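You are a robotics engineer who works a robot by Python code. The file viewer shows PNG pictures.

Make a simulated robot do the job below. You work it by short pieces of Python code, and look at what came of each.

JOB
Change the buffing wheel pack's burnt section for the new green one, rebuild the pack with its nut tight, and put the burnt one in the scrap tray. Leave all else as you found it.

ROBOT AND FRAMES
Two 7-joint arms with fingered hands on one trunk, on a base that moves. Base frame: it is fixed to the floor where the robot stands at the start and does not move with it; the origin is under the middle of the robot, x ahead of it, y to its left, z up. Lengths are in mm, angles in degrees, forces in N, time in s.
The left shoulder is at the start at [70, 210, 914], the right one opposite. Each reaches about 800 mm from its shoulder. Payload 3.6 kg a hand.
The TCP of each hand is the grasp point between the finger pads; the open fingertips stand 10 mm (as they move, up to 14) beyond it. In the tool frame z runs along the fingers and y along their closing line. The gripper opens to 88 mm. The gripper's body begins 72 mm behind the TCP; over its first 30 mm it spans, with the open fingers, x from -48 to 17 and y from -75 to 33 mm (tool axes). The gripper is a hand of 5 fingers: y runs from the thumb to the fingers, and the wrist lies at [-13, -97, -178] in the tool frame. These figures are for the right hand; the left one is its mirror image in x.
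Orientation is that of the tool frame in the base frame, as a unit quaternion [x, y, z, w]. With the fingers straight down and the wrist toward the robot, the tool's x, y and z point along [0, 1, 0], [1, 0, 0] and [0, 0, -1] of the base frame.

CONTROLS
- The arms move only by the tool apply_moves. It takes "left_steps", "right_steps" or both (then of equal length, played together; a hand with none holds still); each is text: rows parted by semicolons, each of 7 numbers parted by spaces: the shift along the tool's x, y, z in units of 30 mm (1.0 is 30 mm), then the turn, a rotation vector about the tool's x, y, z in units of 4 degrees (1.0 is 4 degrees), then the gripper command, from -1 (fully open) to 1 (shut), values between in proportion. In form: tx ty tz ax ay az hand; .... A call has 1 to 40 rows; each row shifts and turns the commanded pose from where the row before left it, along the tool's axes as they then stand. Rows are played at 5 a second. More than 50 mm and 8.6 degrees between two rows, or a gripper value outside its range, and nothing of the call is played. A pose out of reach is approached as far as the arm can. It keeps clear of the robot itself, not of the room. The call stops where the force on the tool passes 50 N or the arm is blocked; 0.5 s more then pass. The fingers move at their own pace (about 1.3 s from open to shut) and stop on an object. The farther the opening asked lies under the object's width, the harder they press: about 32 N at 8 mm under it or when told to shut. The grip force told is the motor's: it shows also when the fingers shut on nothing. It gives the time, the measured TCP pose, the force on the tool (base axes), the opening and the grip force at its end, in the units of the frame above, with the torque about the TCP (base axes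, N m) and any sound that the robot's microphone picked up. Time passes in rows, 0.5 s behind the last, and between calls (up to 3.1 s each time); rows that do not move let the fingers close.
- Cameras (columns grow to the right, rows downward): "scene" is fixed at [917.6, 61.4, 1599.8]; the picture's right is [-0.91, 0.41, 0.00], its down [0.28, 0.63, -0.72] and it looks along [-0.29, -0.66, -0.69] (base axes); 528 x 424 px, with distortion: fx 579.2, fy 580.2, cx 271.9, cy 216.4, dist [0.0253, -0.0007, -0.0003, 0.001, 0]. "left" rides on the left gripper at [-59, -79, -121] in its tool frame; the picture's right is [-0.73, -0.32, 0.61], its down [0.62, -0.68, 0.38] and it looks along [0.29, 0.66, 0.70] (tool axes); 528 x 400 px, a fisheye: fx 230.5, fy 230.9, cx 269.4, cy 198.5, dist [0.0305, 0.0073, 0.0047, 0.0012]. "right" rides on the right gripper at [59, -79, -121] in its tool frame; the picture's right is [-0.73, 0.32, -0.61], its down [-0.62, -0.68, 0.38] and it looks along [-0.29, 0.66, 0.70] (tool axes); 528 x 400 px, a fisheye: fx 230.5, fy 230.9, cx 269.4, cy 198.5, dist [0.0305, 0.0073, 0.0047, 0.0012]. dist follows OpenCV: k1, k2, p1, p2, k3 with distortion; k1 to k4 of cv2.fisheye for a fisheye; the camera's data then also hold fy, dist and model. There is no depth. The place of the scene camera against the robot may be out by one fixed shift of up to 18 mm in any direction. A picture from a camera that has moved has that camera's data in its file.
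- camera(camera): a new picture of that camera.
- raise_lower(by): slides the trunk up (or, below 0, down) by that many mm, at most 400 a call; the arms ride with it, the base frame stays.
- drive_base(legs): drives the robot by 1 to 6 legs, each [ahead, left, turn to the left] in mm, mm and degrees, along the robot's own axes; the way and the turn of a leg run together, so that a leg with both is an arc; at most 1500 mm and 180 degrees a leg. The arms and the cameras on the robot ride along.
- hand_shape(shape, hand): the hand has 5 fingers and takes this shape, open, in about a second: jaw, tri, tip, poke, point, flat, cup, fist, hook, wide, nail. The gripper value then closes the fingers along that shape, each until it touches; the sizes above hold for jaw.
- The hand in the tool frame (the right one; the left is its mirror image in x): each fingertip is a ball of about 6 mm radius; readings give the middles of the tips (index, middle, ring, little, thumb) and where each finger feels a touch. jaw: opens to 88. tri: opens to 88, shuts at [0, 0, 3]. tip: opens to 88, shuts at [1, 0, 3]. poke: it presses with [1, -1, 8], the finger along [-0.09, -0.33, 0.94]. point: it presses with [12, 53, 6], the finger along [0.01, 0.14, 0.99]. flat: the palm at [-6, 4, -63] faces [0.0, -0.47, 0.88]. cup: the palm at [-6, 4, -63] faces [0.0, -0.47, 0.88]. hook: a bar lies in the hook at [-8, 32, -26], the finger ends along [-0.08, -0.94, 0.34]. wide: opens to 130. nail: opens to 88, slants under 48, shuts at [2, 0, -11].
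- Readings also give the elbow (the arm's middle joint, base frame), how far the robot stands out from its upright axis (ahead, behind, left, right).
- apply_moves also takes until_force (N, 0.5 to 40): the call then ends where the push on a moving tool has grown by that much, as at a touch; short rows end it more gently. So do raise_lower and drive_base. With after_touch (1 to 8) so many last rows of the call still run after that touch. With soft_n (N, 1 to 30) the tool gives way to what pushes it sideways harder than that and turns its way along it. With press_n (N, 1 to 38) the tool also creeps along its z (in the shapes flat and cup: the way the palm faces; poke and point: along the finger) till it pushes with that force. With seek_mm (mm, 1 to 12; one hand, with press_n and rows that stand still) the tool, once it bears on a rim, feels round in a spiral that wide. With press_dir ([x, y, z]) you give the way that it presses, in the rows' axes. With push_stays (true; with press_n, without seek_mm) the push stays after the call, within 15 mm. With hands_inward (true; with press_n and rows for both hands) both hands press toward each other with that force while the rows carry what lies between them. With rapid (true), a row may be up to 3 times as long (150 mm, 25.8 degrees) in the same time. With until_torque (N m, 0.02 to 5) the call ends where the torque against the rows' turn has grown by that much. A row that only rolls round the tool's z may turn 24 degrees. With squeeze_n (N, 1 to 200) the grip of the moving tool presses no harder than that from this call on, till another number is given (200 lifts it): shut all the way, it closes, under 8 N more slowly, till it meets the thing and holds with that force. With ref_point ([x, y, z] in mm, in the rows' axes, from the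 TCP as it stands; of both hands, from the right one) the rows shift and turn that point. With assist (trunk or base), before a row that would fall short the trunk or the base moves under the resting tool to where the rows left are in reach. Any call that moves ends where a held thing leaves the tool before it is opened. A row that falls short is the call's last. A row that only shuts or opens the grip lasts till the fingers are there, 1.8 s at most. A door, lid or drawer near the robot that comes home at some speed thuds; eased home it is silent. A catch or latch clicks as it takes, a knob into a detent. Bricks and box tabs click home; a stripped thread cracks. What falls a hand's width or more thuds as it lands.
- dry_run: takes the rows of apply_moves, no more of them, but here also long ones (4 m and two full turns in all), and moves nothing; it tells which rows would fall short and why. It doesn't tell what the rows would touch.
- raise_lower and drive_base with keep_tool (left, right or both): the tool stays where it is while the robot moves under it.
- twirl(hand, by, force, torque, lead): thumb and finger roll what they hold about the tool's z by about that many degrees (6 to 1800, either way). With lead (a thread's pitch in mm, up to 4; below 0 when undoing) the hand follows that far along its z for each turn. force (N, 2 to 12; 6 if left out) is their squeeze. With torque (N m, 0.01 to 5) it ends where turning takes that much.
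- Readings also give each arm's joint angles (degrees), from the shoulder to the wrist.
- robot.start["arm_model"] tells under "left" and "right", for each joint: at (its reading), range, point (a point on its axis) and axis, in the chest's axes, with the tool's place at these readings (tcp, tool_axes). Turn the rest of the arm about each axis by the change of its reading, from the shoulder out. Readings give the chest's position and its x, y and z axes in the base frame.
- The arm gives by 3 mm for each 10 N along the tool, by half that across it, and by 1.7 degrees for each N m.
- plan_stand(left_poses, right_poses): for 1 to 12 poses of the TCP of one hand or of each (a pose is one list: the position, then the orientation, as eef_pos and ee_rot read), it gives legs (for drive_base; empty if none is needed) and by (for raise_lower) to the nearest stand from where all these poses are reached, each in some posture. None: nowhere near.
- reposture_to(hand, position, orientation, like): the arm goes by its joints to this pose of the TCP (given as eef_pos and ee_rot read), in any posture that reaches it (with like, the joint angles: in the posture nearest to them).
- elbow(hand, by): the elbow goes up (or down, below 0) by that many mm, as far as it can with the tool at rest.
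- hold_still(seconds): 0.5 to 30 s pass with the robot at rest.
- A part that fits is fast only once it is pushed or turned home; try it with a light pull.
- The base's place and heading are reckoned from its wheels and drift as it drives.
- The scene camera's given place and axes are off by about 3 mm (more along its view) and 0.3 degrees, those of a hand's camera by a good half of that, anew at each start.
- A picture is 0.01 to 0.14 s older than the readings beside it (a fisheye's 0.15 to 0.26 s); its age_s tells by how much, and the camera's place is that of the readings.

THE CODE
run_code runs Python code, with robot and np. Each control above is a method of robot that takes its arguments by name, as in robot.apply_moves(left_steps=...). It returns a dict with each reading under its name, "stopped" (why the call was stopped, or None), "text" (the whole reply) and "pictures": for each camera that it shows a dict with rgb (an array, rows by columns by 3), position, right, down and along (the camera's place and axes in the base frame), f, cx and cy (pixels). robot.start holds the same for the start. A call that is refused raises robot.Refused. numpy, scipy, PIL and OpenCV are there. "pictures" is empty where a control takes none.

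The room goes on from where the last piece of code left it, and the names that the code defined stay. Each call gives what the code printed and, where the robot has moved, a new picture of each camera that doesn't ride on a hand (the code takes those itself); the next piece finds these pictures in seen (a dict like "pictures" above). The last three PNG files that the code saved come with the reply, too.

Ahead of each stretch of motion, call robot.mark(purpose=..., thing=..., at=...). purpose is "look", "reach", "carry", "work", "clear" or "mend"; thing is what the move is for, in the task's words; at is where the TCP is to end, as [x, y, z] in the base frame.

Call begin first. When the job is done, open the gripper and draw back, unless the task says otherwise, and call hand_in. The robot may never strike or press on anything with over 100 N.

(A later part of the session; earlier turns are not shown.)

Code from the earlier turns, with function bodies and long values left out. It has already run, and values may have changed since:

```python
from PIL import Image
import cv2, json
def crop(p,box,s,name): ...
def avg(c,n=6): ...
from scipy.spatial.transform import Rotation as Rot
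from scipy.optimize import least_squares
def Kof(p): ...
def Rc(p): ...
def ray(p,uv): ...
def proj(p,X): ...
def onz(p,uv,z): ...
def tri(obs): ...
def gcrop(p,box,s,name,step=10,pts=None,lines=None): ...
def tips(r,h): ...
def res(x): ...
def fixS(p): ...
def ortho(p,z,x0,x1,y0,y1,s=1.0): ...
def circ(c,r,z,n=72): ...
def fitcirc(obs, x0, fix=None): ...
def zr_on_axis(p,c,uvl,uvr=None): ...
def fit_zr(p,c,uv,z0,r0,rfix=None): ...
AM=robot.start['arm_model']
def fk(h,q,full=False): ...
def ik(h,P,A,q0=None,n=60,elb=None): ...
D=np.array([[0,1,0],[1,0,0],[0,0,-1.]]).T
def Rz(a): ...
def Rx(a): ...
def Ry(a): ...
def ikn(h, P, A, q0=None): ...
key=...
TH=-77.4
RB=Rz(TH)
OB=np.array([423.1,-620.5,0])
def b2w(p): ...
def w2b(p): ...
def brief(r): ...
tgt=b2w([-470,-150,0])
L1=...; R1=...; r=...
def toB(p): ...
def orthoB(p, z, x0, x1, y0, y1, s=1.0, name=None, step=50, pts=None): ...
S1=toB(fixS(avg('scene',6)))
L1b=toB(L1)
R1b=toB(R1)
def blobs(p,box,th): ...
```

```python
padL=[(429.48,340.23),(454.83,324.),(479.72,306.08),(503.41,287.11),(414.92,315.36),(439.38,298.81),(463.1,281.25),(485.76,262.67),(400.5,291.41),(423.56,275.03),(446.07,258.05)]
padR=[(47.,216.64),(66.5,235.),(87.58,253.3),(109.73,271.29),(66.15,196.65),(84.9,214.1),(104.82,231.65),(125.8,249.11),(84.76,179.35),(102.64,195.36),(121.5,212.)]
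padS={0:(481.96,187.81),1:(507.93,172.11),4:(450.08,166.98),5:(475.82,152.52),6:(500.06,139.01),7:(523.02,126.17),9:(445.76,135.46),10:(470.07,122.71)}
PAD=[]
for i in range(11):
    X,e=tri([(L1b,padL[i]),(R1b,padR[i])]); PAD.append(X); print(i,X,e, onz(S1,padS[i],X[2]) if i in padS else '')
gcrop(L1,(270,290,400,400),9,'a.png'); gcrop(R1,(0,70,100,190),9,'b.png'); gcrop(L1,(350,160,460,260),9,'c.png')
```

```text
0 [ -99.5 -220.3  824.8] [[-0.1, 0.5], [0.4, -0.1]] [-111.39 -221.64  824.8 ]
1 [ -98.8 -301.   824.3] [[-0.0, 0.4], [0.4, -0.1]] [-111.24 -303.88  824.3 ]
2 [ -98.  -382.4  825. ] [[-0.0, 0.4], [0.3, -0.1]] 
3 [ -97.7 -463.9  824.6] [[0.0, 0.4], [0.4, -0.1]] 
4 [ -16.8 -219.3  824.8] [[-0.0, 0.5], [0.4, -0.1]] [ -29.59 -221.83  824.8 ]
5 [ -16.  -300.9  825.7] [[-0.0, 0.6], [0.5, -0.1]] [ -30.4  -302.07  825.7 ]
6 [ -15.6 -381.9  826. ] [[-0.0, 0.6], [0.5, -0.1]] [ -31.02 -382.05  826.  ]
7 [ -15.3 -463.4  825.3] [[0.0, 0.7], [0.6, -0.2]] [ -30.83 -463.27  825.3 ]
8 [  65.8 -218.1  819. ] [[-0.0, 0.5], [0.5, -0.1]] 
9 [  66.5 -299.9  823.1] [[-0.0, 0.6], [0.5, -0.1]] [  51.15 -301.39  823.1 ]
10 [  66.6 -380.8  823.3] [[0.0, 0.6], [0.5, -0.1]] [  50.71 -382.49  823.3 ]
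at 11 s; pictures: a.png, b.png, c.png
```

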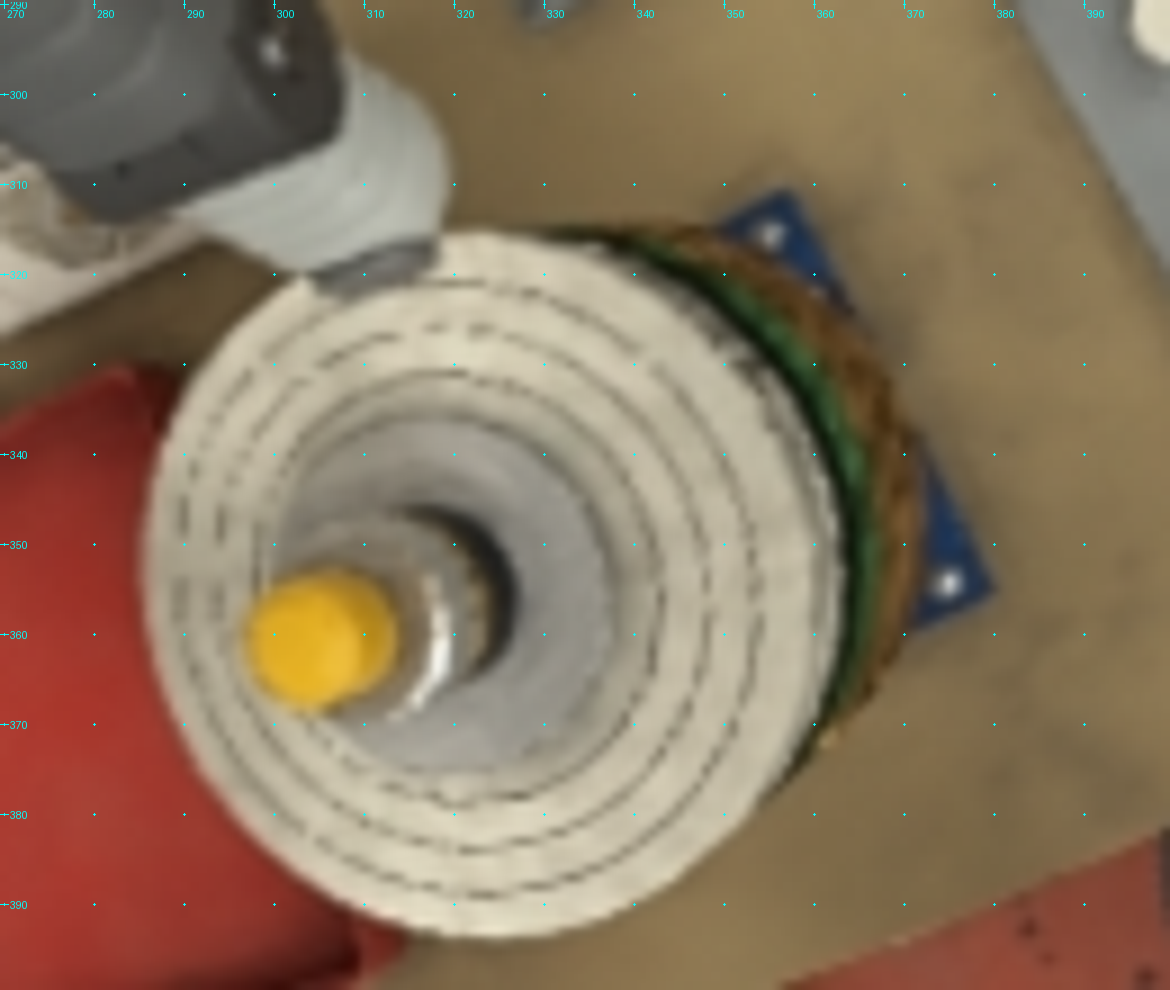

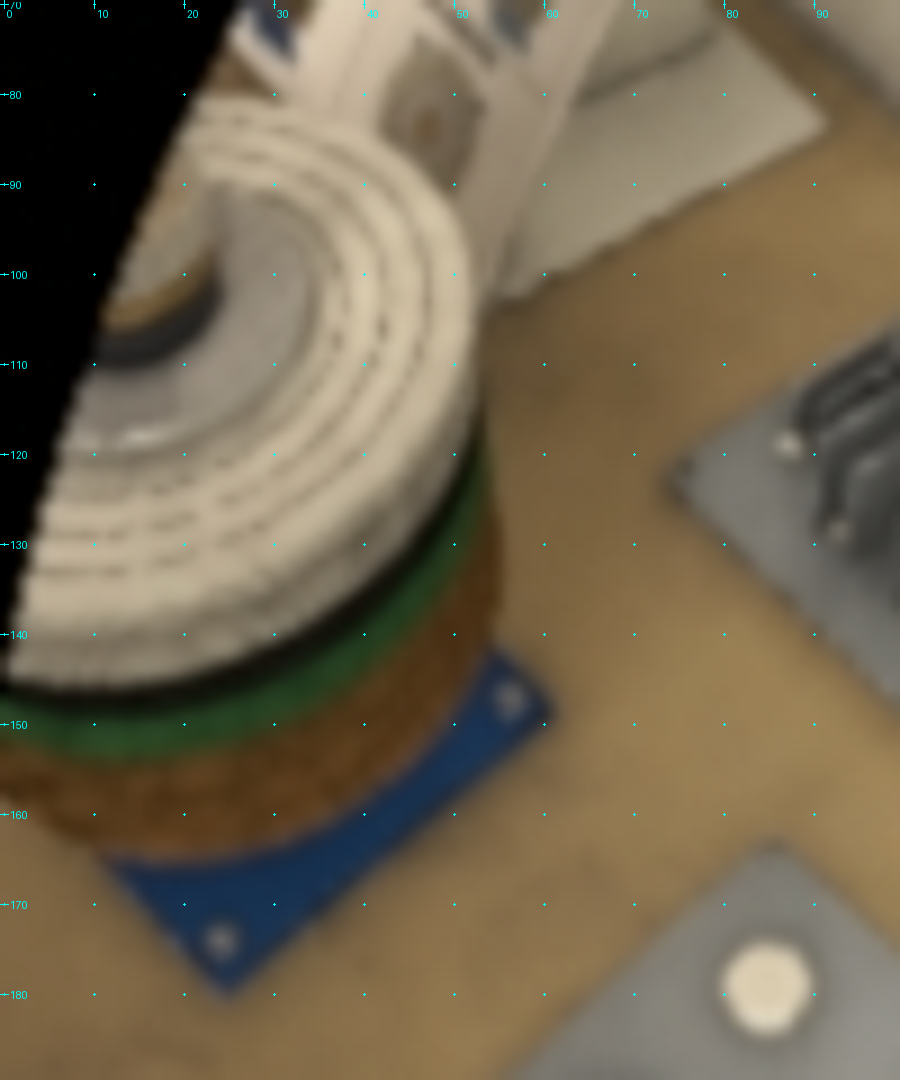

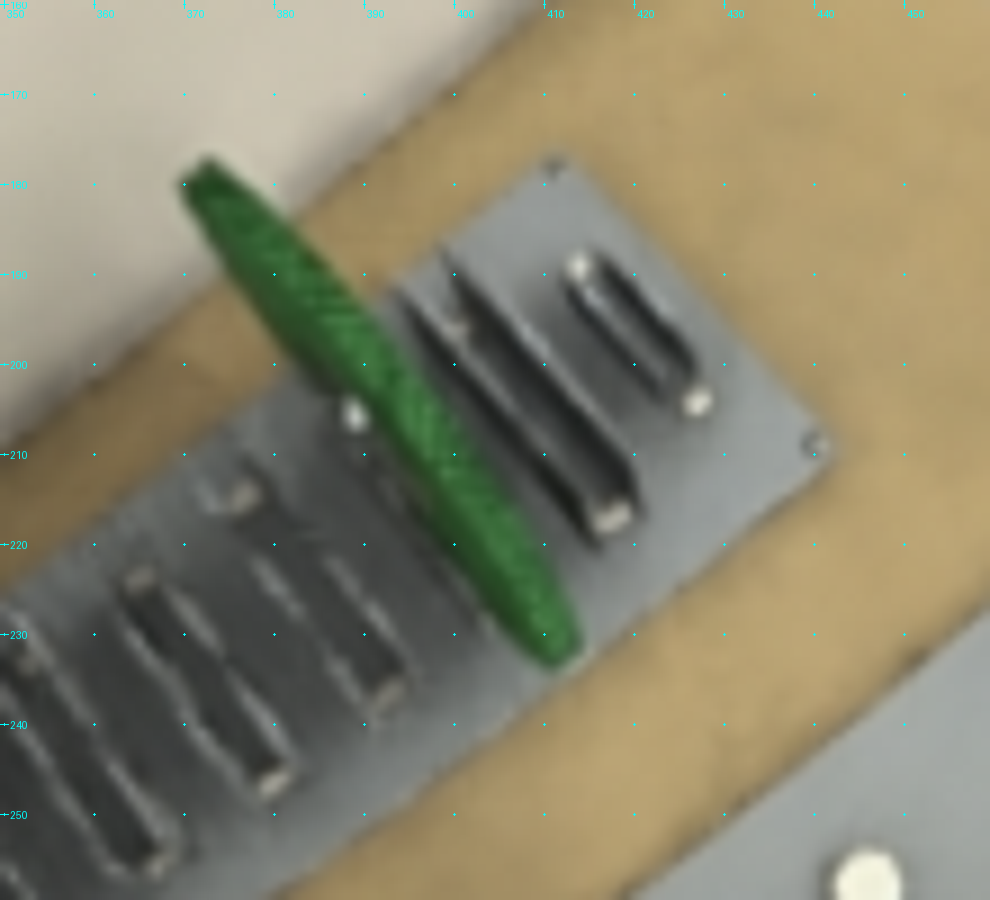

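```python
print(tri([(L1b,(374.9,354.2)),(R1b,(24.1,174.1))]),tri([(L1b,(355.2,315.5)),(R1b,(56.2,147.2))]))
rimL=[(285.3,352),(290,333),(300,322.5),(322,315.3),(288,370),(297,383),(308,390.5),(324,393.7),(340,390),(351,381)]
ringL=[(289.5,355),(293,336),(322,321),(340,328),(351,343),(353.5,358),(350,374),(340,385),(324,388.8),(309,385.5),(297,376)]
rimR=[(23,80.2),(35,81.5),(45,87),(50.5,95),(52,103)]
print(fitcirc([(L1b,rimL),(R1b,rimR)],[10,10,1003,100]))
print(fitcirc([(L1b,rimL)],[10,10,1003,100],{2:1003}),fitcirc([(L1b,ringL)],[10,10,1003,87],{2:1003}),fitcirc([(R1b,rimR)],[10,10,1003,100],{2:1003,3:100}))
print('cap',onz(L1b,(303.5,361.5),1086))
```

```text
(array([-60.9, -62.4, 817.8]), [[-0.1, 0.6], [0.6, -0.0]]) (array([ 74.3, -61.8, 819.4]), [[-0.1, 0.6], [0.6, -0.1]])
(array([  8.26,  11.55, 999.1 , 100.63]), np.float64(1.060737422645541))
(array([   8.59,    8.76, 1003.  ,  100.43]), np.float64(0.9003684099976905)) (array([   8.34,    8.08, 1003.  ,   87.52]), np.float64(0.96527109700442)) (array([   6.35,    9.05, 1003.  ,  100.  ]), np.float64(0.5489646433137595))
cap [   7.69    5.8  1086.  ]
at 11 s; pictures: none, as the robot has not moved
```

```python
from scipy.spatial.transform import Slerp
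LAST=[r]
def cur(h,r=None):
    r=r or LAST[0]
    return w2b(r[h+'_eef_pos']), RB.T@Rot.from_quat(r[h+'_ee_rot']).as_matrix()
GR={'left':-1.0,'right':-1.0}
def gw(w): return float(np.clip(1-2*w/88.,-1,1))
def dense(h,wps,rad=40):
    P,A=cur(h); Ps=[P];As=[A];Gs=[GR[h]]
    for w in wps:
        Ps.append(np.array(w[0],float)); As.append(w[1] if len(w)>1 and w[1] is not None else As[-1]); Gs.append(w[2] if len(w)>2 and w[2] is not None else Gs[-1])
    L=[max(np.linalg.norm(Ps[i+1]-Ps[i]),5.5*np.degrees(Rot.from_matrix(As[i+1]@As[i].T).magnitude()),1e-3) for i in range(len(wps))]
    sk=np.r_[0,np.cumsum(L)]; sl=Slerp(sk,Rot.from_matrix(np.array(As))); Ps=np.array(Ps)
    lin=lambda s:np.array([np.interp(s,sk,Ps[:,k]) for k in range(3)])
    def f(s):
        s=float(np.clip(s,0,sk[-1])); p=lin(s); R=sl(s)
        for i in range(1,len(sk)-1):
            rr=min(rad,L[i-1]*.5,L[i]*.5)
            if abs(s-sk[i])<rr:
                t=(s-sk[i]+rr)/(2*rr); p=(1-t)**2*lin(sk[i]-rr)+2*t*(1-t)*Ps[i]+t*t*lin(sk[i]+rr)
        return p,R.as_matrix(),float(np.interp(s,sk,Gs))
    return f,sk[-1]
def prof(n,ease=True):
    if n<4 or not ease: return np.linspace(0,1,n+1)
    v=np.minimum(1,np.minimum(np.arange(n)+.6,np.arange(n)[::-1]+.5)/min(3,n/2.5)); return np.r_[0,np.cumsum(v)]/v.sum()
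def torows(poses):
    rows=[]
    for (p0,a0,_),(p1,a1,g) in zip(poses[:-1],poses[1:]):
        rows.append(list(a0.T@(p1-p0)/30)+list(np.degrees(Rot.from_matrix(a0.T@a1).as_rotvec())/4)+[g])
    return rows
def txt(rows): return '; '.join(' '.join('%.4f'%v for v in r) for r in rows)
def plan(left=None,right=None,step=40,rad=40,hold=0,ease=True,n=None):
    fs={h:dense(h,w,rad) for h,w in (('left',left),('right',right)) if w}
    Lm=max(L for f,L in fs.values())
    if n is None:
        n=1
        while np.diff(prof(n,ease)).max()*Lm>step+1e-6: n+=1
    out={}
    for h,(f,L) in fs.items():
        rows=torows([f(s*L) for s in prof(n,ease)]); rows+=[[0]*6+[rows[-1][6]]]*hold; out[h]=rows
    return out
def dry(pl):
    r=robot.dry_run(**{h+'_steps':txt(v) for h,v in pl.items()}); print(len(list(pl.values())[0]),'rows:',r['text']); return r
def play(pl,quiet=False,**kw):
    r=robot.apply_moves(**{h+'_steps':txt(v) for h,v in pl.items()},**kw); LAST[0]=r
    for h,v in pl.items(): GR[h]=v[-1][6]
    if not quiet: brief(r)
    return r
def mark(purpose,thing,P): robot.mark(purpose=purpose,thing=thing,at=[float(v) for v in b2w(P).round()])
def cam(c,n=4):
    p=avg(c,n); return toB(fixS(p)) if c=='scene' else toB(p)
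def chest(r=None):
    r=r or LAST[0]; return w2b(r['chest position']), RB.T@np.array(r['chest axes']).T
def ikB(h,P,A,q0=None):
    c,Rch=chest(); q,e,m,pts=ikn(h,Rch.T@(np.array(P,float)-c),Rch.T@A,q0); return q.round(),round(e,1),round(m),(c+Rch@pts[3]).round()
AX=np.array([7.5,7.])
print(chest())
for yaw in [0,15,30,45,60]:
    print(yaw,[ikB('right',[*AX,z],Rz(yaw)@D) for z in (1130,)],ikB('right',[*AX,980],Rz(yaw)@D))
pl=plan(left=[([60,60,1330],Rz(-10)@D),([30,200,1110],Rz(-20)@D)],right=[([-10,-130,1230],Rz(25)@D),([*AX,1135],Rz(30)@D,gw(60))],rad=120)
dry(pl)
```

```text
(array([-464.09, -148.13, 1314.3 ]), array([[ 1.  , -0.01,  0.  ],
       [ 0.01,  1.  , -0.  ],
       [-0.  ,  0.  ,  1.  ]]))
0 [(array([ 113.,  -10., -113.,   90.,   75.,  -70.,  106.]), np.float64(0.0), 11, array([-116., -274., 1421.]))] (array([  82.,   -9., -111.,   82.,   46.,  -76.,  106.]), np.float64(0.0), 5, array([ -99., -279., 1263.]))
15 [(array([ 108.,   -3., -109.,   94.,   68.,  -66.,   92.]), np.float64(0.0), 15, array([-101., -307., 1401.]))] (array([  75.,   -2., -103.,   86.,   38.,  -72.,   88.]), np.float64(0.0), 9, array([ -99., -313., 1231.]))
30 [(array([ 102.,    3., -103.,   96.,   64.,  -62.,   75.]), np.float64(0.0), 19, array([ -91., -337., 1372.]))] (array([ 69.,   3., -95.,  88.,  35., -66.,  67.]), np.float64(0.0), 15, array([-107., -340., 1200.]))
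45 [(array([ 95.,   7., -97.,  96.,  65., -58.,  54.]), np.float64(0.0), 23, array([ -86., -359., 1340.]))] (array([ 64.,   6., -88.,  88.,  39., -60.,  45.]), np.float64(0.0), 21, array([-115., -355., 1181.]))
60 [(array([ 90.,   9., -91.,  93.,  72., -56.,  31.]), np.float64(0.0), 25, array([ -85., -371., 1315.]))] (array([ 62.,   7., -84.,  85.,  50., -54.,  22.]), np.float64(0.0), 27, array([-119., -362., 1174.]))
20 rows: right hand would fall short: row 14, 15, 16, 17, 18, 19, 20 (row 14: joint 1, 2 at its end (1 is at the shoulder); short by 24.0 mm and 1.0 degrees; another posture of the arm reaches the last pose; with assist the robot looks for a place from which the rows are in reach)
left fingertips at the last pose, as now bent (base frame): [[612.0, -651.0, 1111.0], [626.0, -654.0, 1110.0], [640.0, -656.0, 1113.0], [653.0, -655.0, 1129.0], [630.0, -554.0, 1112.0]]
right fingertips at the last pose, as now bent (base frame): [[468.0, -656.0, 1134.0], [458.0, -667.0, 1133.0], [448.0, -676.0, 1136.0], [437.0, -683.0, 1152.0], [397.0, -587.0, 1134.0]]
at 11 s; pictures: scene
```

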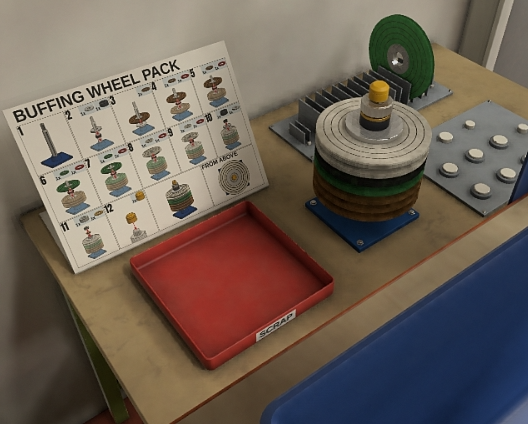

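```python
def fkB(h,q):
    c,Rch=chest(); P,A,pts,axs=fk(h,q,True); return c+Rch@P,Rch@A,c+pts@Rch.T
def ikE(h,P,A,E,q0):
    # IK with the elbow nearest to E
    c,Rch=chest(); Pc=Rch.T@(np.array(P,float)-c); Ac=Rch.T@A; Ec=Rch.T@(np.array(E,float)-c); rg=np.array(AM[h]['range'])
    def f(q):
        p,a,pts,_=fk(h,q,True); return np.r_[p-Pc,200*Rot.from_matrix(Ac@a.T).as_rotvec(),0.01*(pts[3]-Ec)]
    s=least_squares(f,np.clip(q0,rg[:,0]+1.1,rg[:,1]-1.1),bounds=(rg[:,0]+1,rg[:,1]-1)); return s.x.round(),np.linalg.norm(s.fun[:6]).round(1),fkB(h,s.x)[2][3].round()
for ez in [1400,1300,1250,1200,1150]:
    print(ez,ikE('right',[*AX,1150],Rz(35)@D,[-120,-350,ez],[90,5,-90,95,60,-60,60]))
q1=ikE('right',[*AX,1150],Rz(35)@D,[-120,-350,1300],[90,5,-90,95,60,-60,60])[0]; q0=np.array(LAST[0]['right_joint angles'])
for t in np.linspace(0,1,11):
    P,A,pts=fkB('right',q0+(q1-q0)*t); print(P.round(),pts[3].round(),pts[5].round())
pl=plan(left=[([60,60,1330],Rz(-10)@D),([30,200,1110],Rz(-20)@D)],rad=120); dry(pl)
```

```text
1400 (array([ 108.,    3., -107.,   96.,   71.,  -55.,   70.]), np.float64(0.0), array([ -98., -340., 1404.]))
1300 (array([ 86.,   5., -84.,  96.,  56., -76.,  59.]), np.float64(0.0), array([ -85., -349., 1298.]))
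1250 (array([ 82.,   4., -79.,  96.,  52., -80.,  56.]), np.float64(0.0), array([ -88., -346., 1275.]))
1200 (array([ 82.,   4., -79.,  96.,  52., -80.,  56.]), np.float64(0.0), array([ -88., -346., 1275.]))
1150 (array([ 82.,   4., -79.,  96.,  52., -80.,  56.]), np.float64(0.0), array([ -88., -346., 1275.]))
[ -85. -564. 1427.] [-437. -619. 1469.] [-181. -578. 1605.]
[ -64. -588. 1371.] [-419. -647. 1413.] [-159. -624. 1546.]
[ -34. -584. 1311.] [-388. -661. 1359.] [-124. -641. 1483.]
[   2. -551. 1255.] [-347. -660. 1311.] [ -79. -627. 1425.]
[  37. -493. 1210.] [-298. -646. 1273.] [ -32. -583. 1379.]
[  65. -416. 1179.] [-246. -618. 1247.] [   9. -514. 1347.]
[  81. -328. 1161.] [-195. -579. 1235.] [  36. -427. 1331.]
[  82. -235. 1152.] [-151. -529. 1237.] [  43. -330. 1327.]
[  69. -145. 1150.] [-116. -473. 1249.] [  28. -231. 1329.]
[  42.  -64. 1149.] [ -93. -412. 1270.] [  -9. -138. 1330.]
[   6.    6. 1145.] [ -85. -349. 1296.] [ -64.  -59. 1324.]
17 rows: every row is in reach
left fingertips at the last pose, as now bent (base frame): [[612.0, -651.0, 1111.0], [626.0, -654.0, 1110.0], [639.0, -656.0, 1113.0], [653.0, -655.0, 1129.0], [630.0, -554.0, 1112.0]]
at 11 s; pictures: scene
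```

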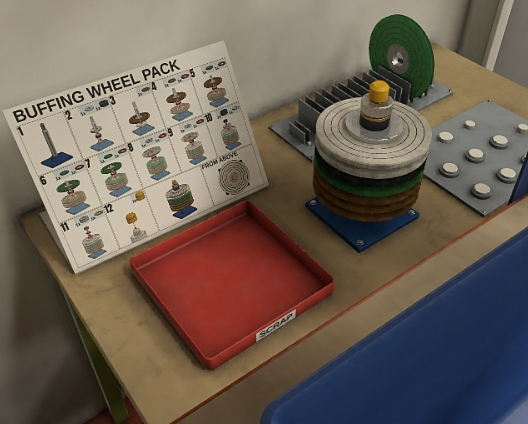

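```python
mark('reach','white section',[30,200,1110])
r=play(pl)
def repost(h,P,A,like=None):
    kw={} if like is None else {'like':[float(v) for v in like]}
    r=robot.reposture_to(hand=h,position=[float(v) for v in b2w(P)],orientation=[float(v) for v in Rot.from_matrix(RB@A).as_quat()],**kw); LAST[0]=r; brief(r); return r
if r['stopped'] is None:
    mark('reach','cap',[*AX,1140])
    r=repost('right',[*AX,1140],Rz(35)@D,[92,5,-92,96,60,-68,62])
    R2=cam('right'); L2=cam('left')
    crop(R2,(0,0,528,400),2.2,'a.png'); crop(L2,(0,0,528,400),2.2,'b.png')
```

```text
t 15.6 stopped None | base [172.4, -192.5, -76.8] chest z 1316.3
  left P [  27.1  199.4 1113. ] rot [-19.8  -0.1   0.1] F [ 0.6 -0.2  0.3] T [-0.02 -0.01 -0.01] w 87.8 gf 0.1 elb [-325.  363. 1334.] q [ 114   79 -122  112   82  -45   14]
  right P [ -86.  -566.1 1425.5] rot [0.8 0.1 0. ] F [ 0.5 -0.1 -0.4] T [-0.02  0.01 -0.02] w 87.4 gf 0.0 elb [-442. -621. 1468.] q [ 28 120   4 102 118 -78  12]
   left joints allow a turn about the tool's z of : [80.0, -100.0]
t 19.4 stopped None | base [172.4, -192.5, -76.8] chest z 1316.1
  left P [  27.9  199.5 1112.7] rot [-19.8  -0.1   0. ] F [ 0.2  0.5 -0.8] T [-0.01  0.01  0.01] w 87.8 gf 0.1 elb [-327.  365. 1338.] q [ 116   79 -124  112   82  -45   15]
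  right P [   8.     7.5 1138.7] rot [35.2 -0.1 -0. ] F [-0.1 -0.6  0.4] T [0.   0.   0.01] w 87.9 gf 0.1 elb [ -87. -352. 1316.] q [ 90   6 -90  97  58 -71  62]
at 19 s; pictures: scene, a.png, b.png
```

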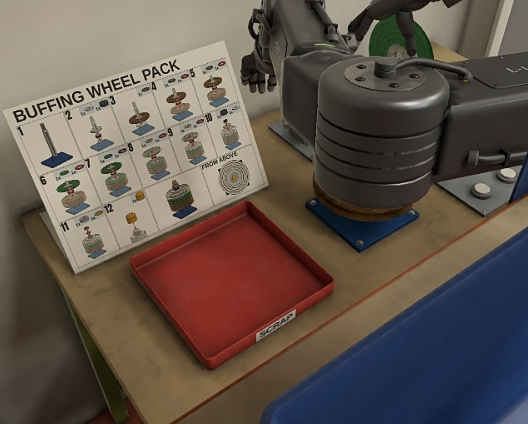

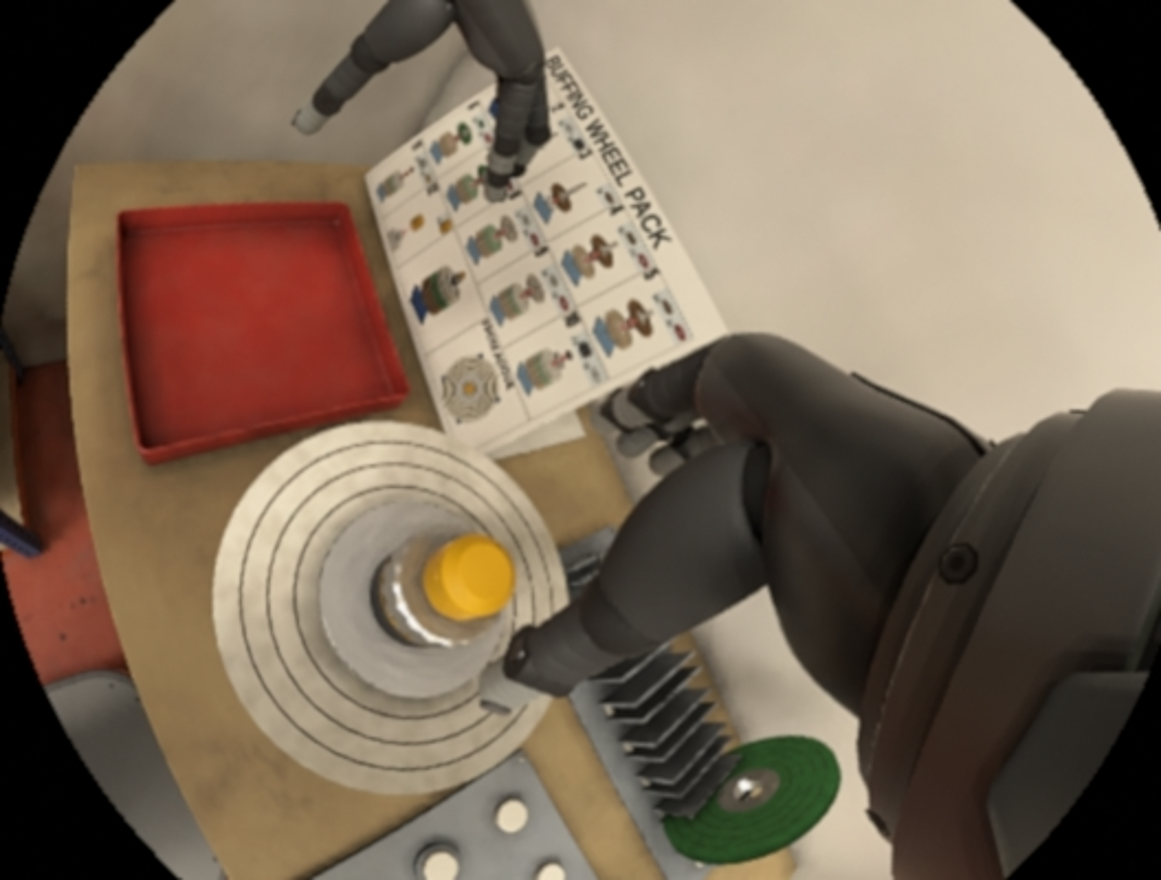

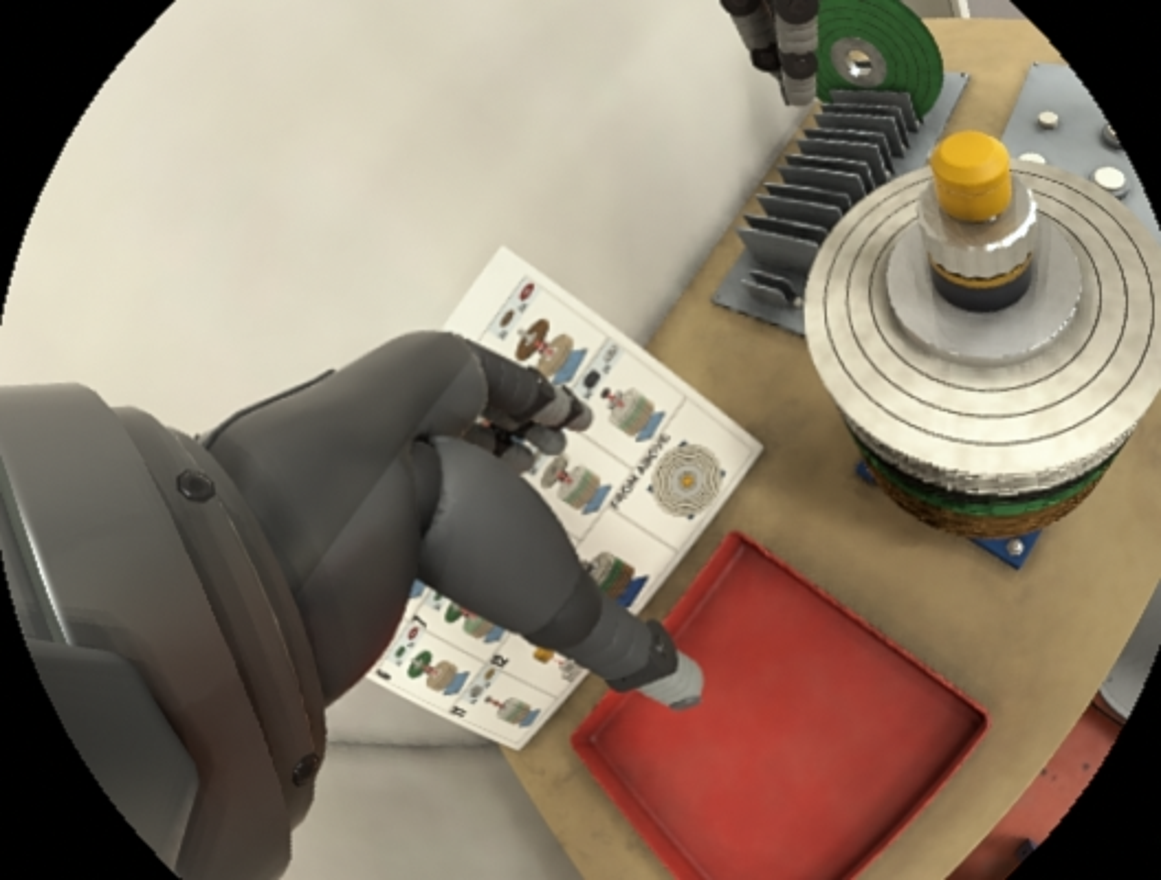

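```python
from scipy.ndimage import map_coordinates, gaussian_filter
def samp(g,uv): return map_coordinates(g,[uv[...,1],uv[...,0]],order=1,mode='nearest')
def ringpts(p,c,r,z,mode='dark',w=4,a0=0,a1=360,n=90,ch=None,thr=6):
    g=p['rgb'].astype(float); g=g.mean(2) if ch is None else g@np.array(ch,float)
    g=gaussian_filter(g,0.6)
    out=[]; t=np.linspace(-w,w,41)
    for a in np.radians(np.linspace(a0,a1,n,endpoint=False)):
        X=np.c_[c[0]+(r+t)*np.cos(a),c[1]+(r+t)*np.sin(a),np.full(41,z)]; uv=proj(p,X)
        if uv.min()<2 or uv[:,0].max()>p['rgb'].shape[1]-3 or uv[:,1].max()>p['rgb'].shape[0]-3: continue
        v=samp(g,uv)
        if mode=='dark':
            v=v-np.linspace(v[0],v[-1],41); i=v.argmin(); ok=v[i]<-thr and 3<i<37
        else:
            d=np.gradient(v)*(1 if mode=='up' else -1); d=np.convolve(d,np.ones(5),'same'); i=d.argmax(); ok=d[i]>thr and 3<i<37
        if ok: out.append(uv[i])
    return np.array(out)
def fitrings(sets,c0,z0,rs,fixz=False):
    # sets: list of (p, ring index, pts)
    def f(x):
        e=[]
        for p,k,uv in sets:
            X=np.atleast_2d(onz(p,uv,x[2])); e+=list(np.hypot(X[:,0]-x[0],X[:,1]-x[1])-x[3+k])
        if fixz: e.append(50*(x[2]-z0))
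        return np.array(e)
    s=least_squares(f,[*c0,z0,*rs],loss='soft_l1',f_scale=0.3); return s.x,np.median(abs(s.fun))
rs=[86.5,73.5,60.5]
sets=[(p,k,ringpts(p,AX,rr,1003)) for p in (R2,L2) for k,rr in enumerate(rs)]
print(fitrings(sets,AX,1003,rs)); print(fitrings(sets[:3],AX,1003,rs,True),fitrings(sets[3:],AX,1003,rs,True))
x,_=fitrings(sets,AX,1003,rs)
mod=[(100,x[2]),(50,x[2]+10),(25,x[2]+10),(25,1031),(25,1037),(25,1058),(16,1063),(16,1083),(12,1087)]
gcrop(R2,(130,200,270,340),8,'a.png',0,lines=[proj(R2,circ(x,r_,z)) for r_,z in mod])
gcrop(L2,(380,45,510,175),8,'b.png',0,lines=[proj(L2,circ(x,r_,z)) for r_,z in mod])
gcrop(L2,(380,45,510,175),8,'c.png',10)
```

```text
(array([   4.49,    7.94, 1002.55,   87.18,   74.13,   61.18]), np.float64(0.5961570570327765))
(array([   3.69,    8.19, 1003.  ,   87.76,   74.61,   61.58]), np.float64(0.26517479093648433)) (array([   3.89,    8.71, 1003.  ,   86.32,   73.41,   60.53]), np.float64(0.1743890867399216))
at 19 s; pictures: a.png, b.png, c.png
```

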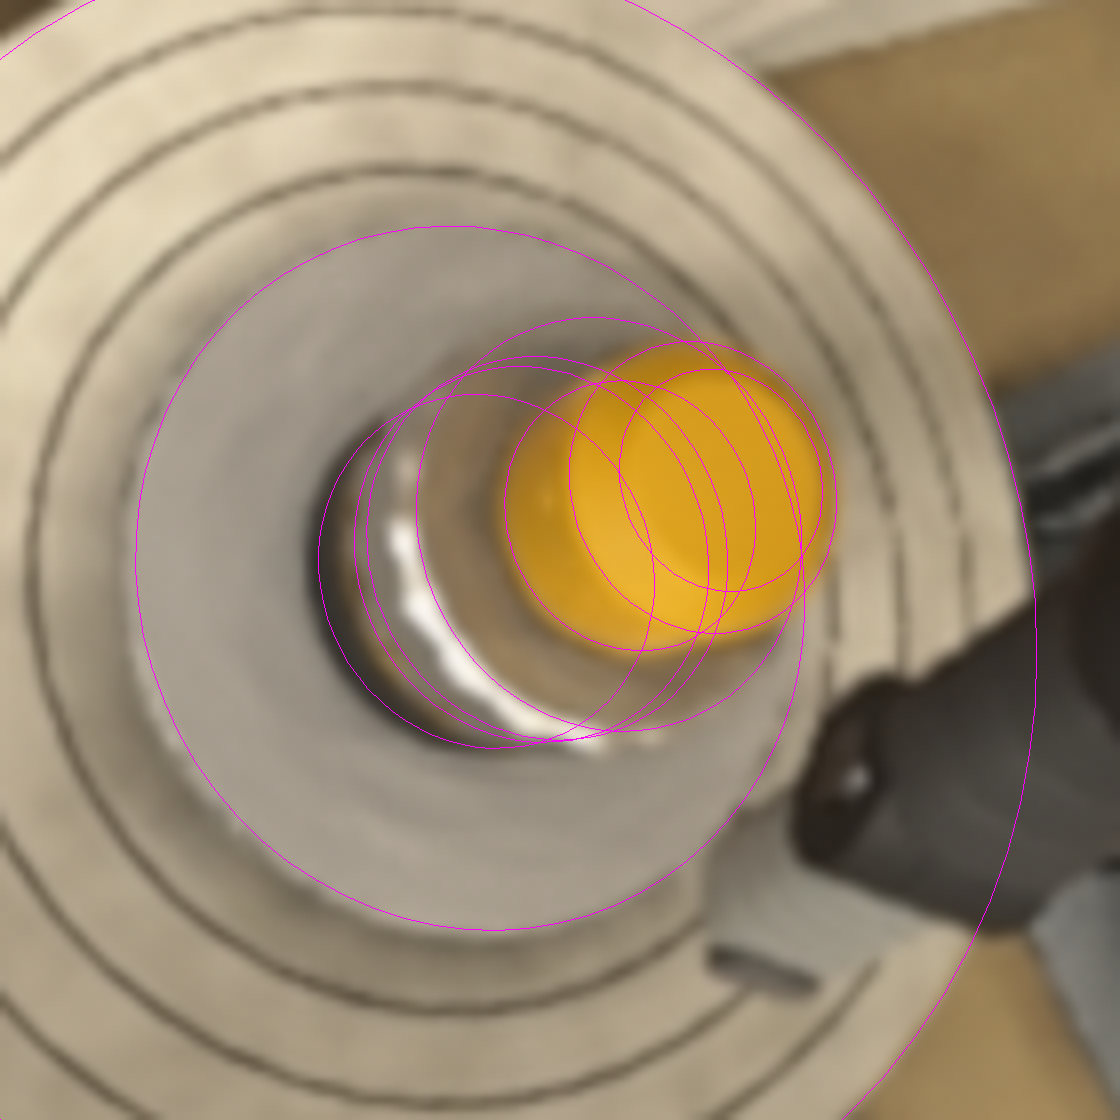

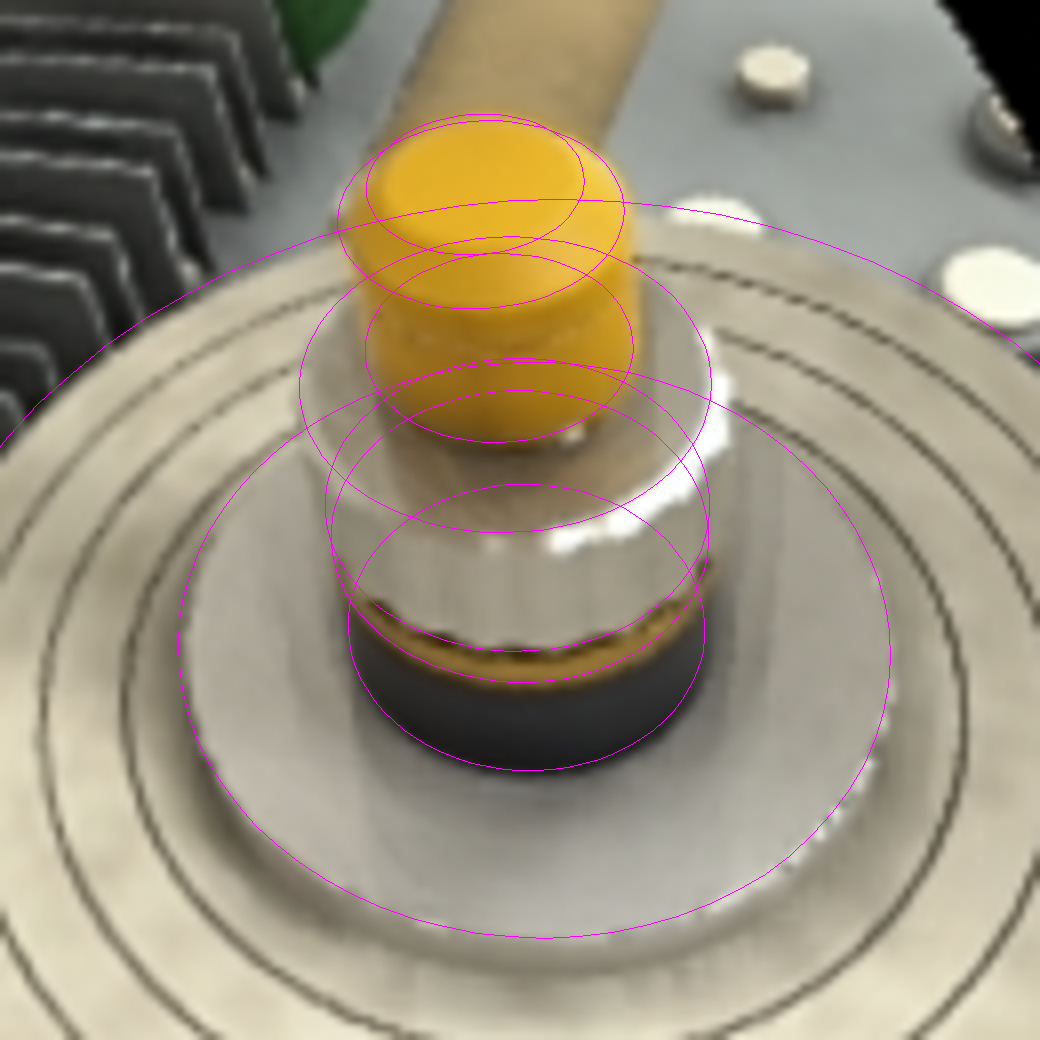

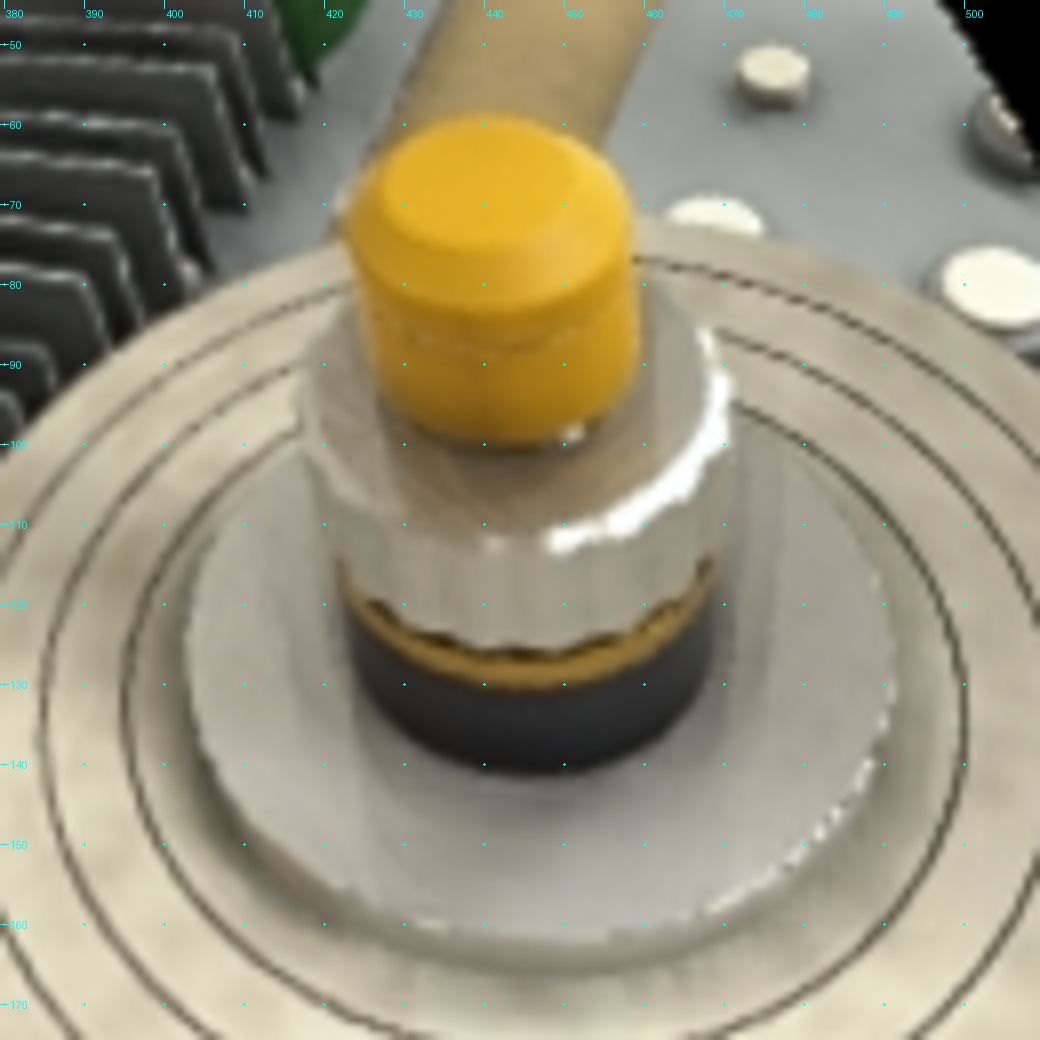

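```python
AX=np.array([3.8,8.3]); AR=Rz(35)@D
def shape(s,h):
    r=robot.hand_shape(shape=s,hand=h); LAST[0]=r; GR[h]=-1.; print(r[h+'_fingertips'],r[h+'_grip_width']); return r
def tcp_for(P,A,off): return np.array(P,float)-A@np.array(off,float)
mark('reach','cap',[*AX,1076])
shape('tip','right')
Pc=tcp_for([*AX,1073],AR,[1,0,3])
r=play(plan(right=[(Pc+[0,0,30],AR,gw(58)),(Pc,AR,gw(50))],step=18,hold=1)); print(r['right_fingertips'])
R3=cam('right'); L3=cam('left')
crop(R3,(100,100,400,400),3.5,'a.png'); crop(L3,(328,0,528,200),5,'b.png')
```

```text
[[0.1, 49.4, 2.1], [-8.5, -2.5, -36.2], [-21.0, -4.5, -41.4], [-31.0, -6.8, -46.7], [0.5, -49.9, 1.2]] 88.0
t 22.3 stopped None | base [172.4, -192.5, -76.8] chest z 1317.4
  left P [  28.   199.1 1112.7] rot [-19.8  -0.1   0. ] F [-0.5  1.1  0. ] T [-0.   -0.05 -0.02] w 87.8 gf 0.1 elb [-325.  361. 1339.] q [ 116   79 -124  112   82  -44   15]
  right P [   3.1    8.4 1077.3] rot [35.2 -0.1 -0. ] F [-0.1 -0.4  0.3] T [-0.01 -0.02  0.01] w 49.6 gf 0.2 elb [ -92. -350. 1289.] q [ 86   5 -96  96  51 -66  66]
   right joints allow a turn about the tool's z of : [60.0, -100.0]
[[0.2, 30.2, 3.0], [-7.5, -3.3, -39.0], [-21.1, -6.5, -46.2], [-30.4, -6.8, -52.0], [-0.2, -31.2, 2.8]]
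at 22 s; pictures: scene, a.png, b.png
```

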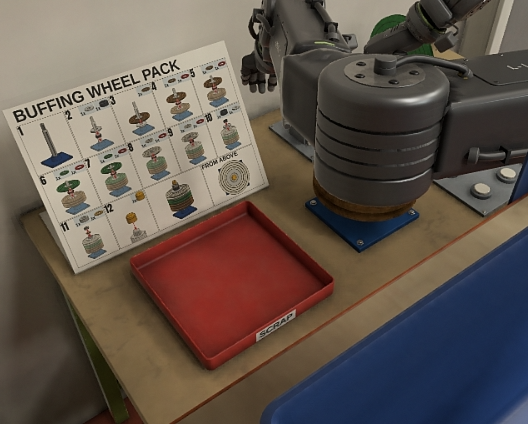

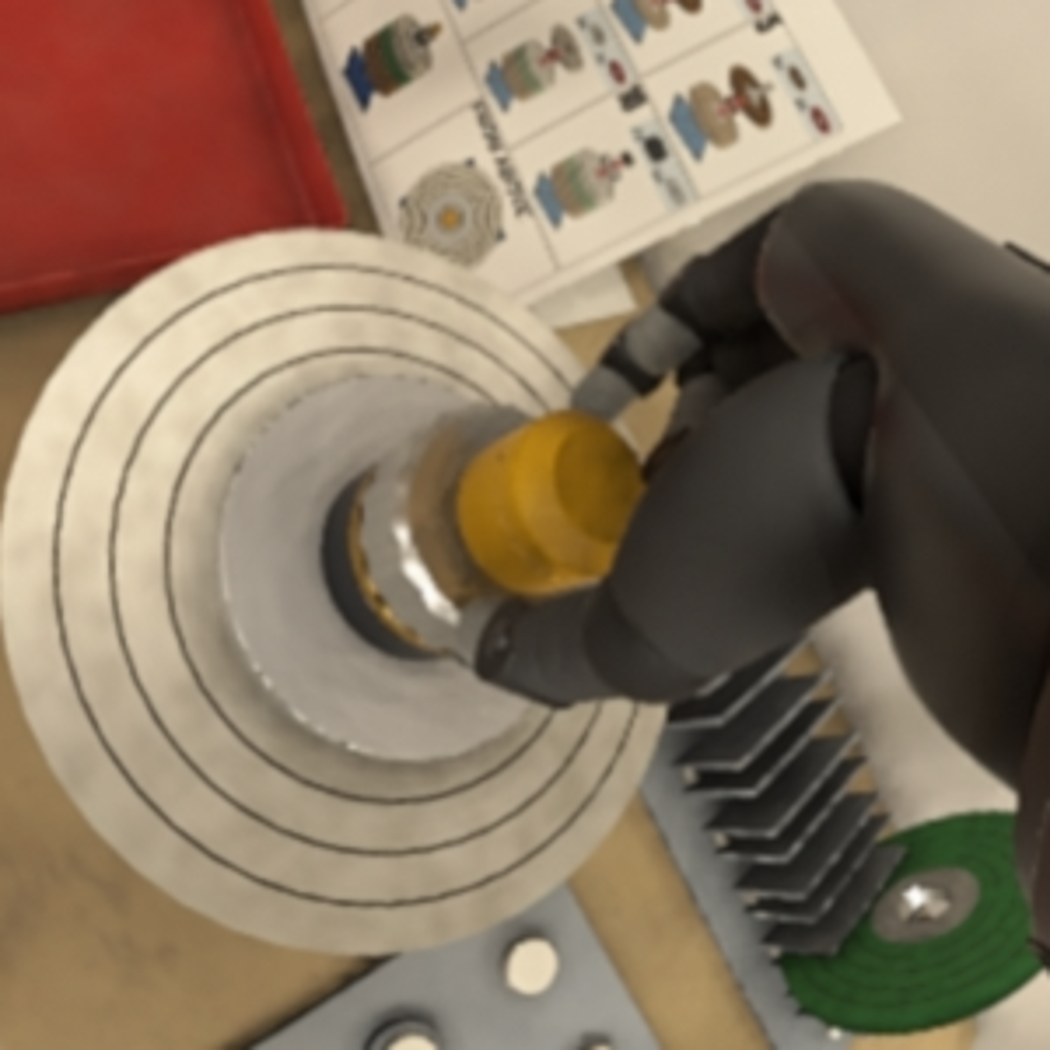

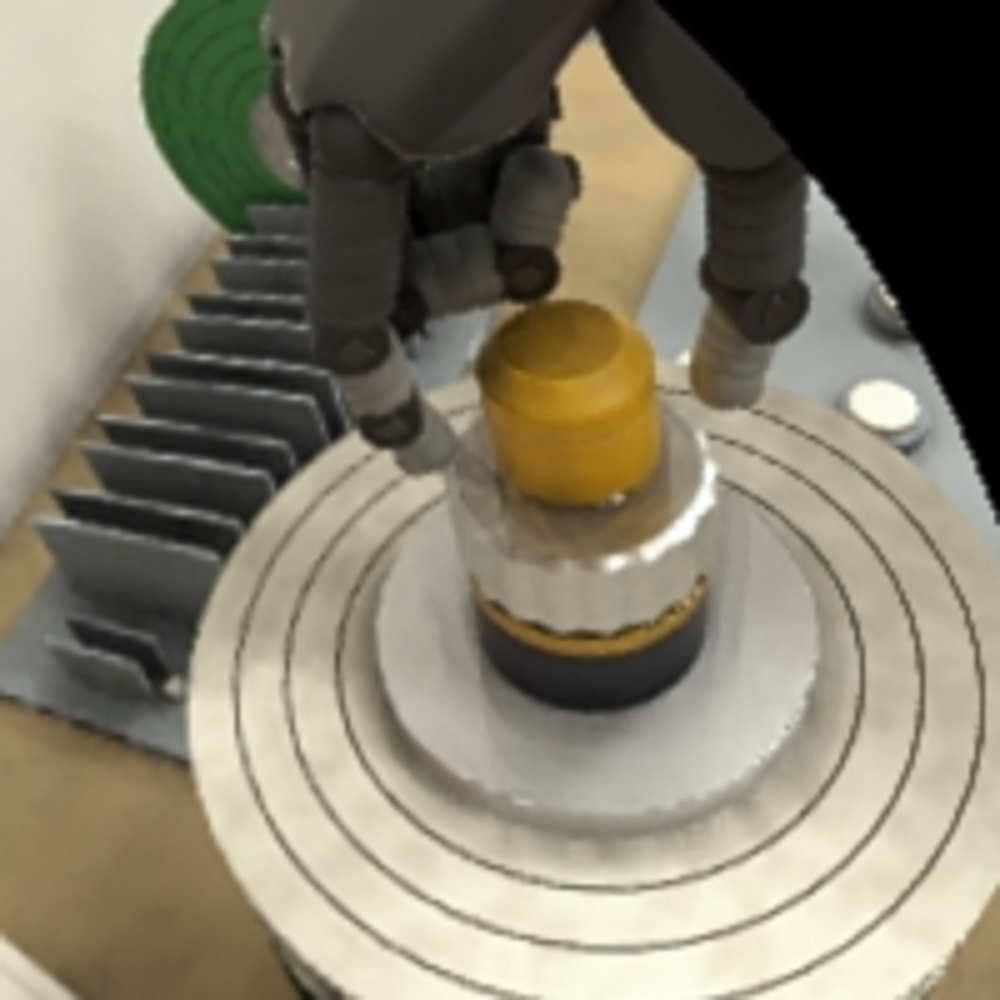

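```python
def tipsB(h,r=None):
    r=r or LAST[0]; P,A=cur(h,r); return P+np.array(r[h+'_fingertips'])@A.T
def grip(h,g,n=1,**kw): return play({h:[[0]*6+[g]]*n},**kw)
T=tipsB('right'); gcrop(L3,(380,40,500,130),8,'a.png',0,pts=proj(L3,T))
mark('reach','cap',[*AX,1076])
r=grip('right',1,squeeze_n=12); print(r['right_fingertips']); 
P,A=cur('right'); print(tipsB('right')[[0,4]].mean(0))
mark('work','cap',P+[0,0,24])
r=play(plan(right=[(P+[0,0,24],A)],step=4,ease=False),until_force=12); print(r['text'])
L4=cam('left'); crop(L4,(328,0,528,200),5,'b.png')
```

```text
t 24.1 stopped None | base [172.4, -192.5, -76.8] chest z 1317.4
  left P [  28.1  199.4 1112.6] rot [-19.8  -0.1   0. ] F [-0.8  0.5 -0.3] T [-0.01 -0.02 -0.02] w 87.8 gf 0.0 elb [-325.  361. 1339.] q [ 116   79 -124  112   82  -44   15]
  right P [   3.1    8.9 1077.2] rot [35.2 -0.1 -0. ] F [-0.2  0.6 -0.6] T [ 0.02 -0.01  0.03] w 25.9 gf 12.1 elb [ -92. -350. 1289.] q [ 86   5 -96  96  51 -66  66]
   left_mean force : [-0.06, -0.06, 0.15]
   right_mean force : [0.15, 0.12, 0.07]
   right_touch : [[-0.1, 15.1, 3.2], None, None, None, [0.3, -15.7, 2.6]]
   right joints allow a turn about the tool's z of : [60.0, -100.0]
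[[0.3, 18.1, 3.3], [-7.3, -2.7, -44.9], [-20.4, -6.0, -50.6], [-30.2, -6.2, -56.3], [0.3, -19.8, 3.3]]
[   2.26    8.69 1073.9 ]
t 25.7 stopped None | base [172.4, -192.5, -76.8] chest z 1317.4
  left P [  27.9  199.1 1112.8] rot [-19.8  -0.1   0. ] F [0.8 0.1 0.2] T [ 0.03 -0.03 -0.04] w 87.8 gf 0.1 elb [-325.  361. 1339.] q [ 116   79 -124  112   82  -44   15]
  right P [   4.5    7.2 1101.4] rot [35.  -0.   0.1] F [0.4 0.2 0.3] T [-0.01  0.02  0.01] w 25.2 gf 12.2 elb [ -91. -352. 1302.] q [ 88   6 -94  97  54 -68  65]
   right_touch : [[-0.8, 14.8, 3.5], None, None, None, [-1.1, -16.1, 3.2]]
   right joints allow a turn about the tool's z of : [60.0, -100.0]
   heard : pop
time_s: 25.7
left_eef_pos: [623.5, -604.3, 1112.8]
left_ee_rot: [0.998, -0.063, 0.0, 0.001]
left_wrist_force: [0.3, -0.8, 0.2]
left_torque: [-0.02, -0.04, -0.04]
left_grip_width: 87.8
left_grip_force: 0.1
left_shape: jaw
left_fingertips: [[-4.9, 49.2, 1.5], [9.1, 49.8, 2.4], [23.3, 50.0, -0.5], [36.4, 48.1, -15.6], [0.1, -49.3, 0.7]]
left_joint angles: [116.2, 79.3, -124.0, 111.9, 82.1, -44.3, 15.0]
left_elbow: [704.9, -225.0, 1338.6]
right_eef_pos: [431.1, -623.3, 1101.4]
right_ee_rot: [0.915, 0.404, 0.001, 0.0]
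right_wrist_force: [0.3, -0.3, 0.3]
right_torque: [0.02, 0.01, 0.01]
right_grip_width: 25.2
right_grip_force: 12.2
right_shape: tip
right_fingertips: [[0.3, 18.1, 3.3], [-7.6, -1.1, -49.4], [-21.0, -3.8, -55.1], [-30.7, -4.0, -58.7], [0.3, -19.8, 3.3]]
right_touch: [[-0.8, 14.8, 3.5], -, -, -, [-1.1, -16.1, 3.2]]
right_joint angles: [87.6, 5.5, -94.2, 96.9, 53.6, -67.5, 65.3]
right_elbow: [59.5, -608.3, 1302.3]
right joints allow a turn about the tool's z of: [60.0, -100.0]
trunk travel left (down, up): [-850.0, 90.0]
robot x, y, heading: [172.4, -192.5, -76.8]
stands out: [567.0, 267.0, 578.0, 273.0]
chest position: [181.0, -198.0, 1317.4]
chest axes: [[0.2317, -0.9728, -0.0026], [0.9728, 0.2317, -0.0017], [0.0023, -0.0022, 1.0]]
heard: pop
at 26 s; pictures: scene, a.png, b.png
```

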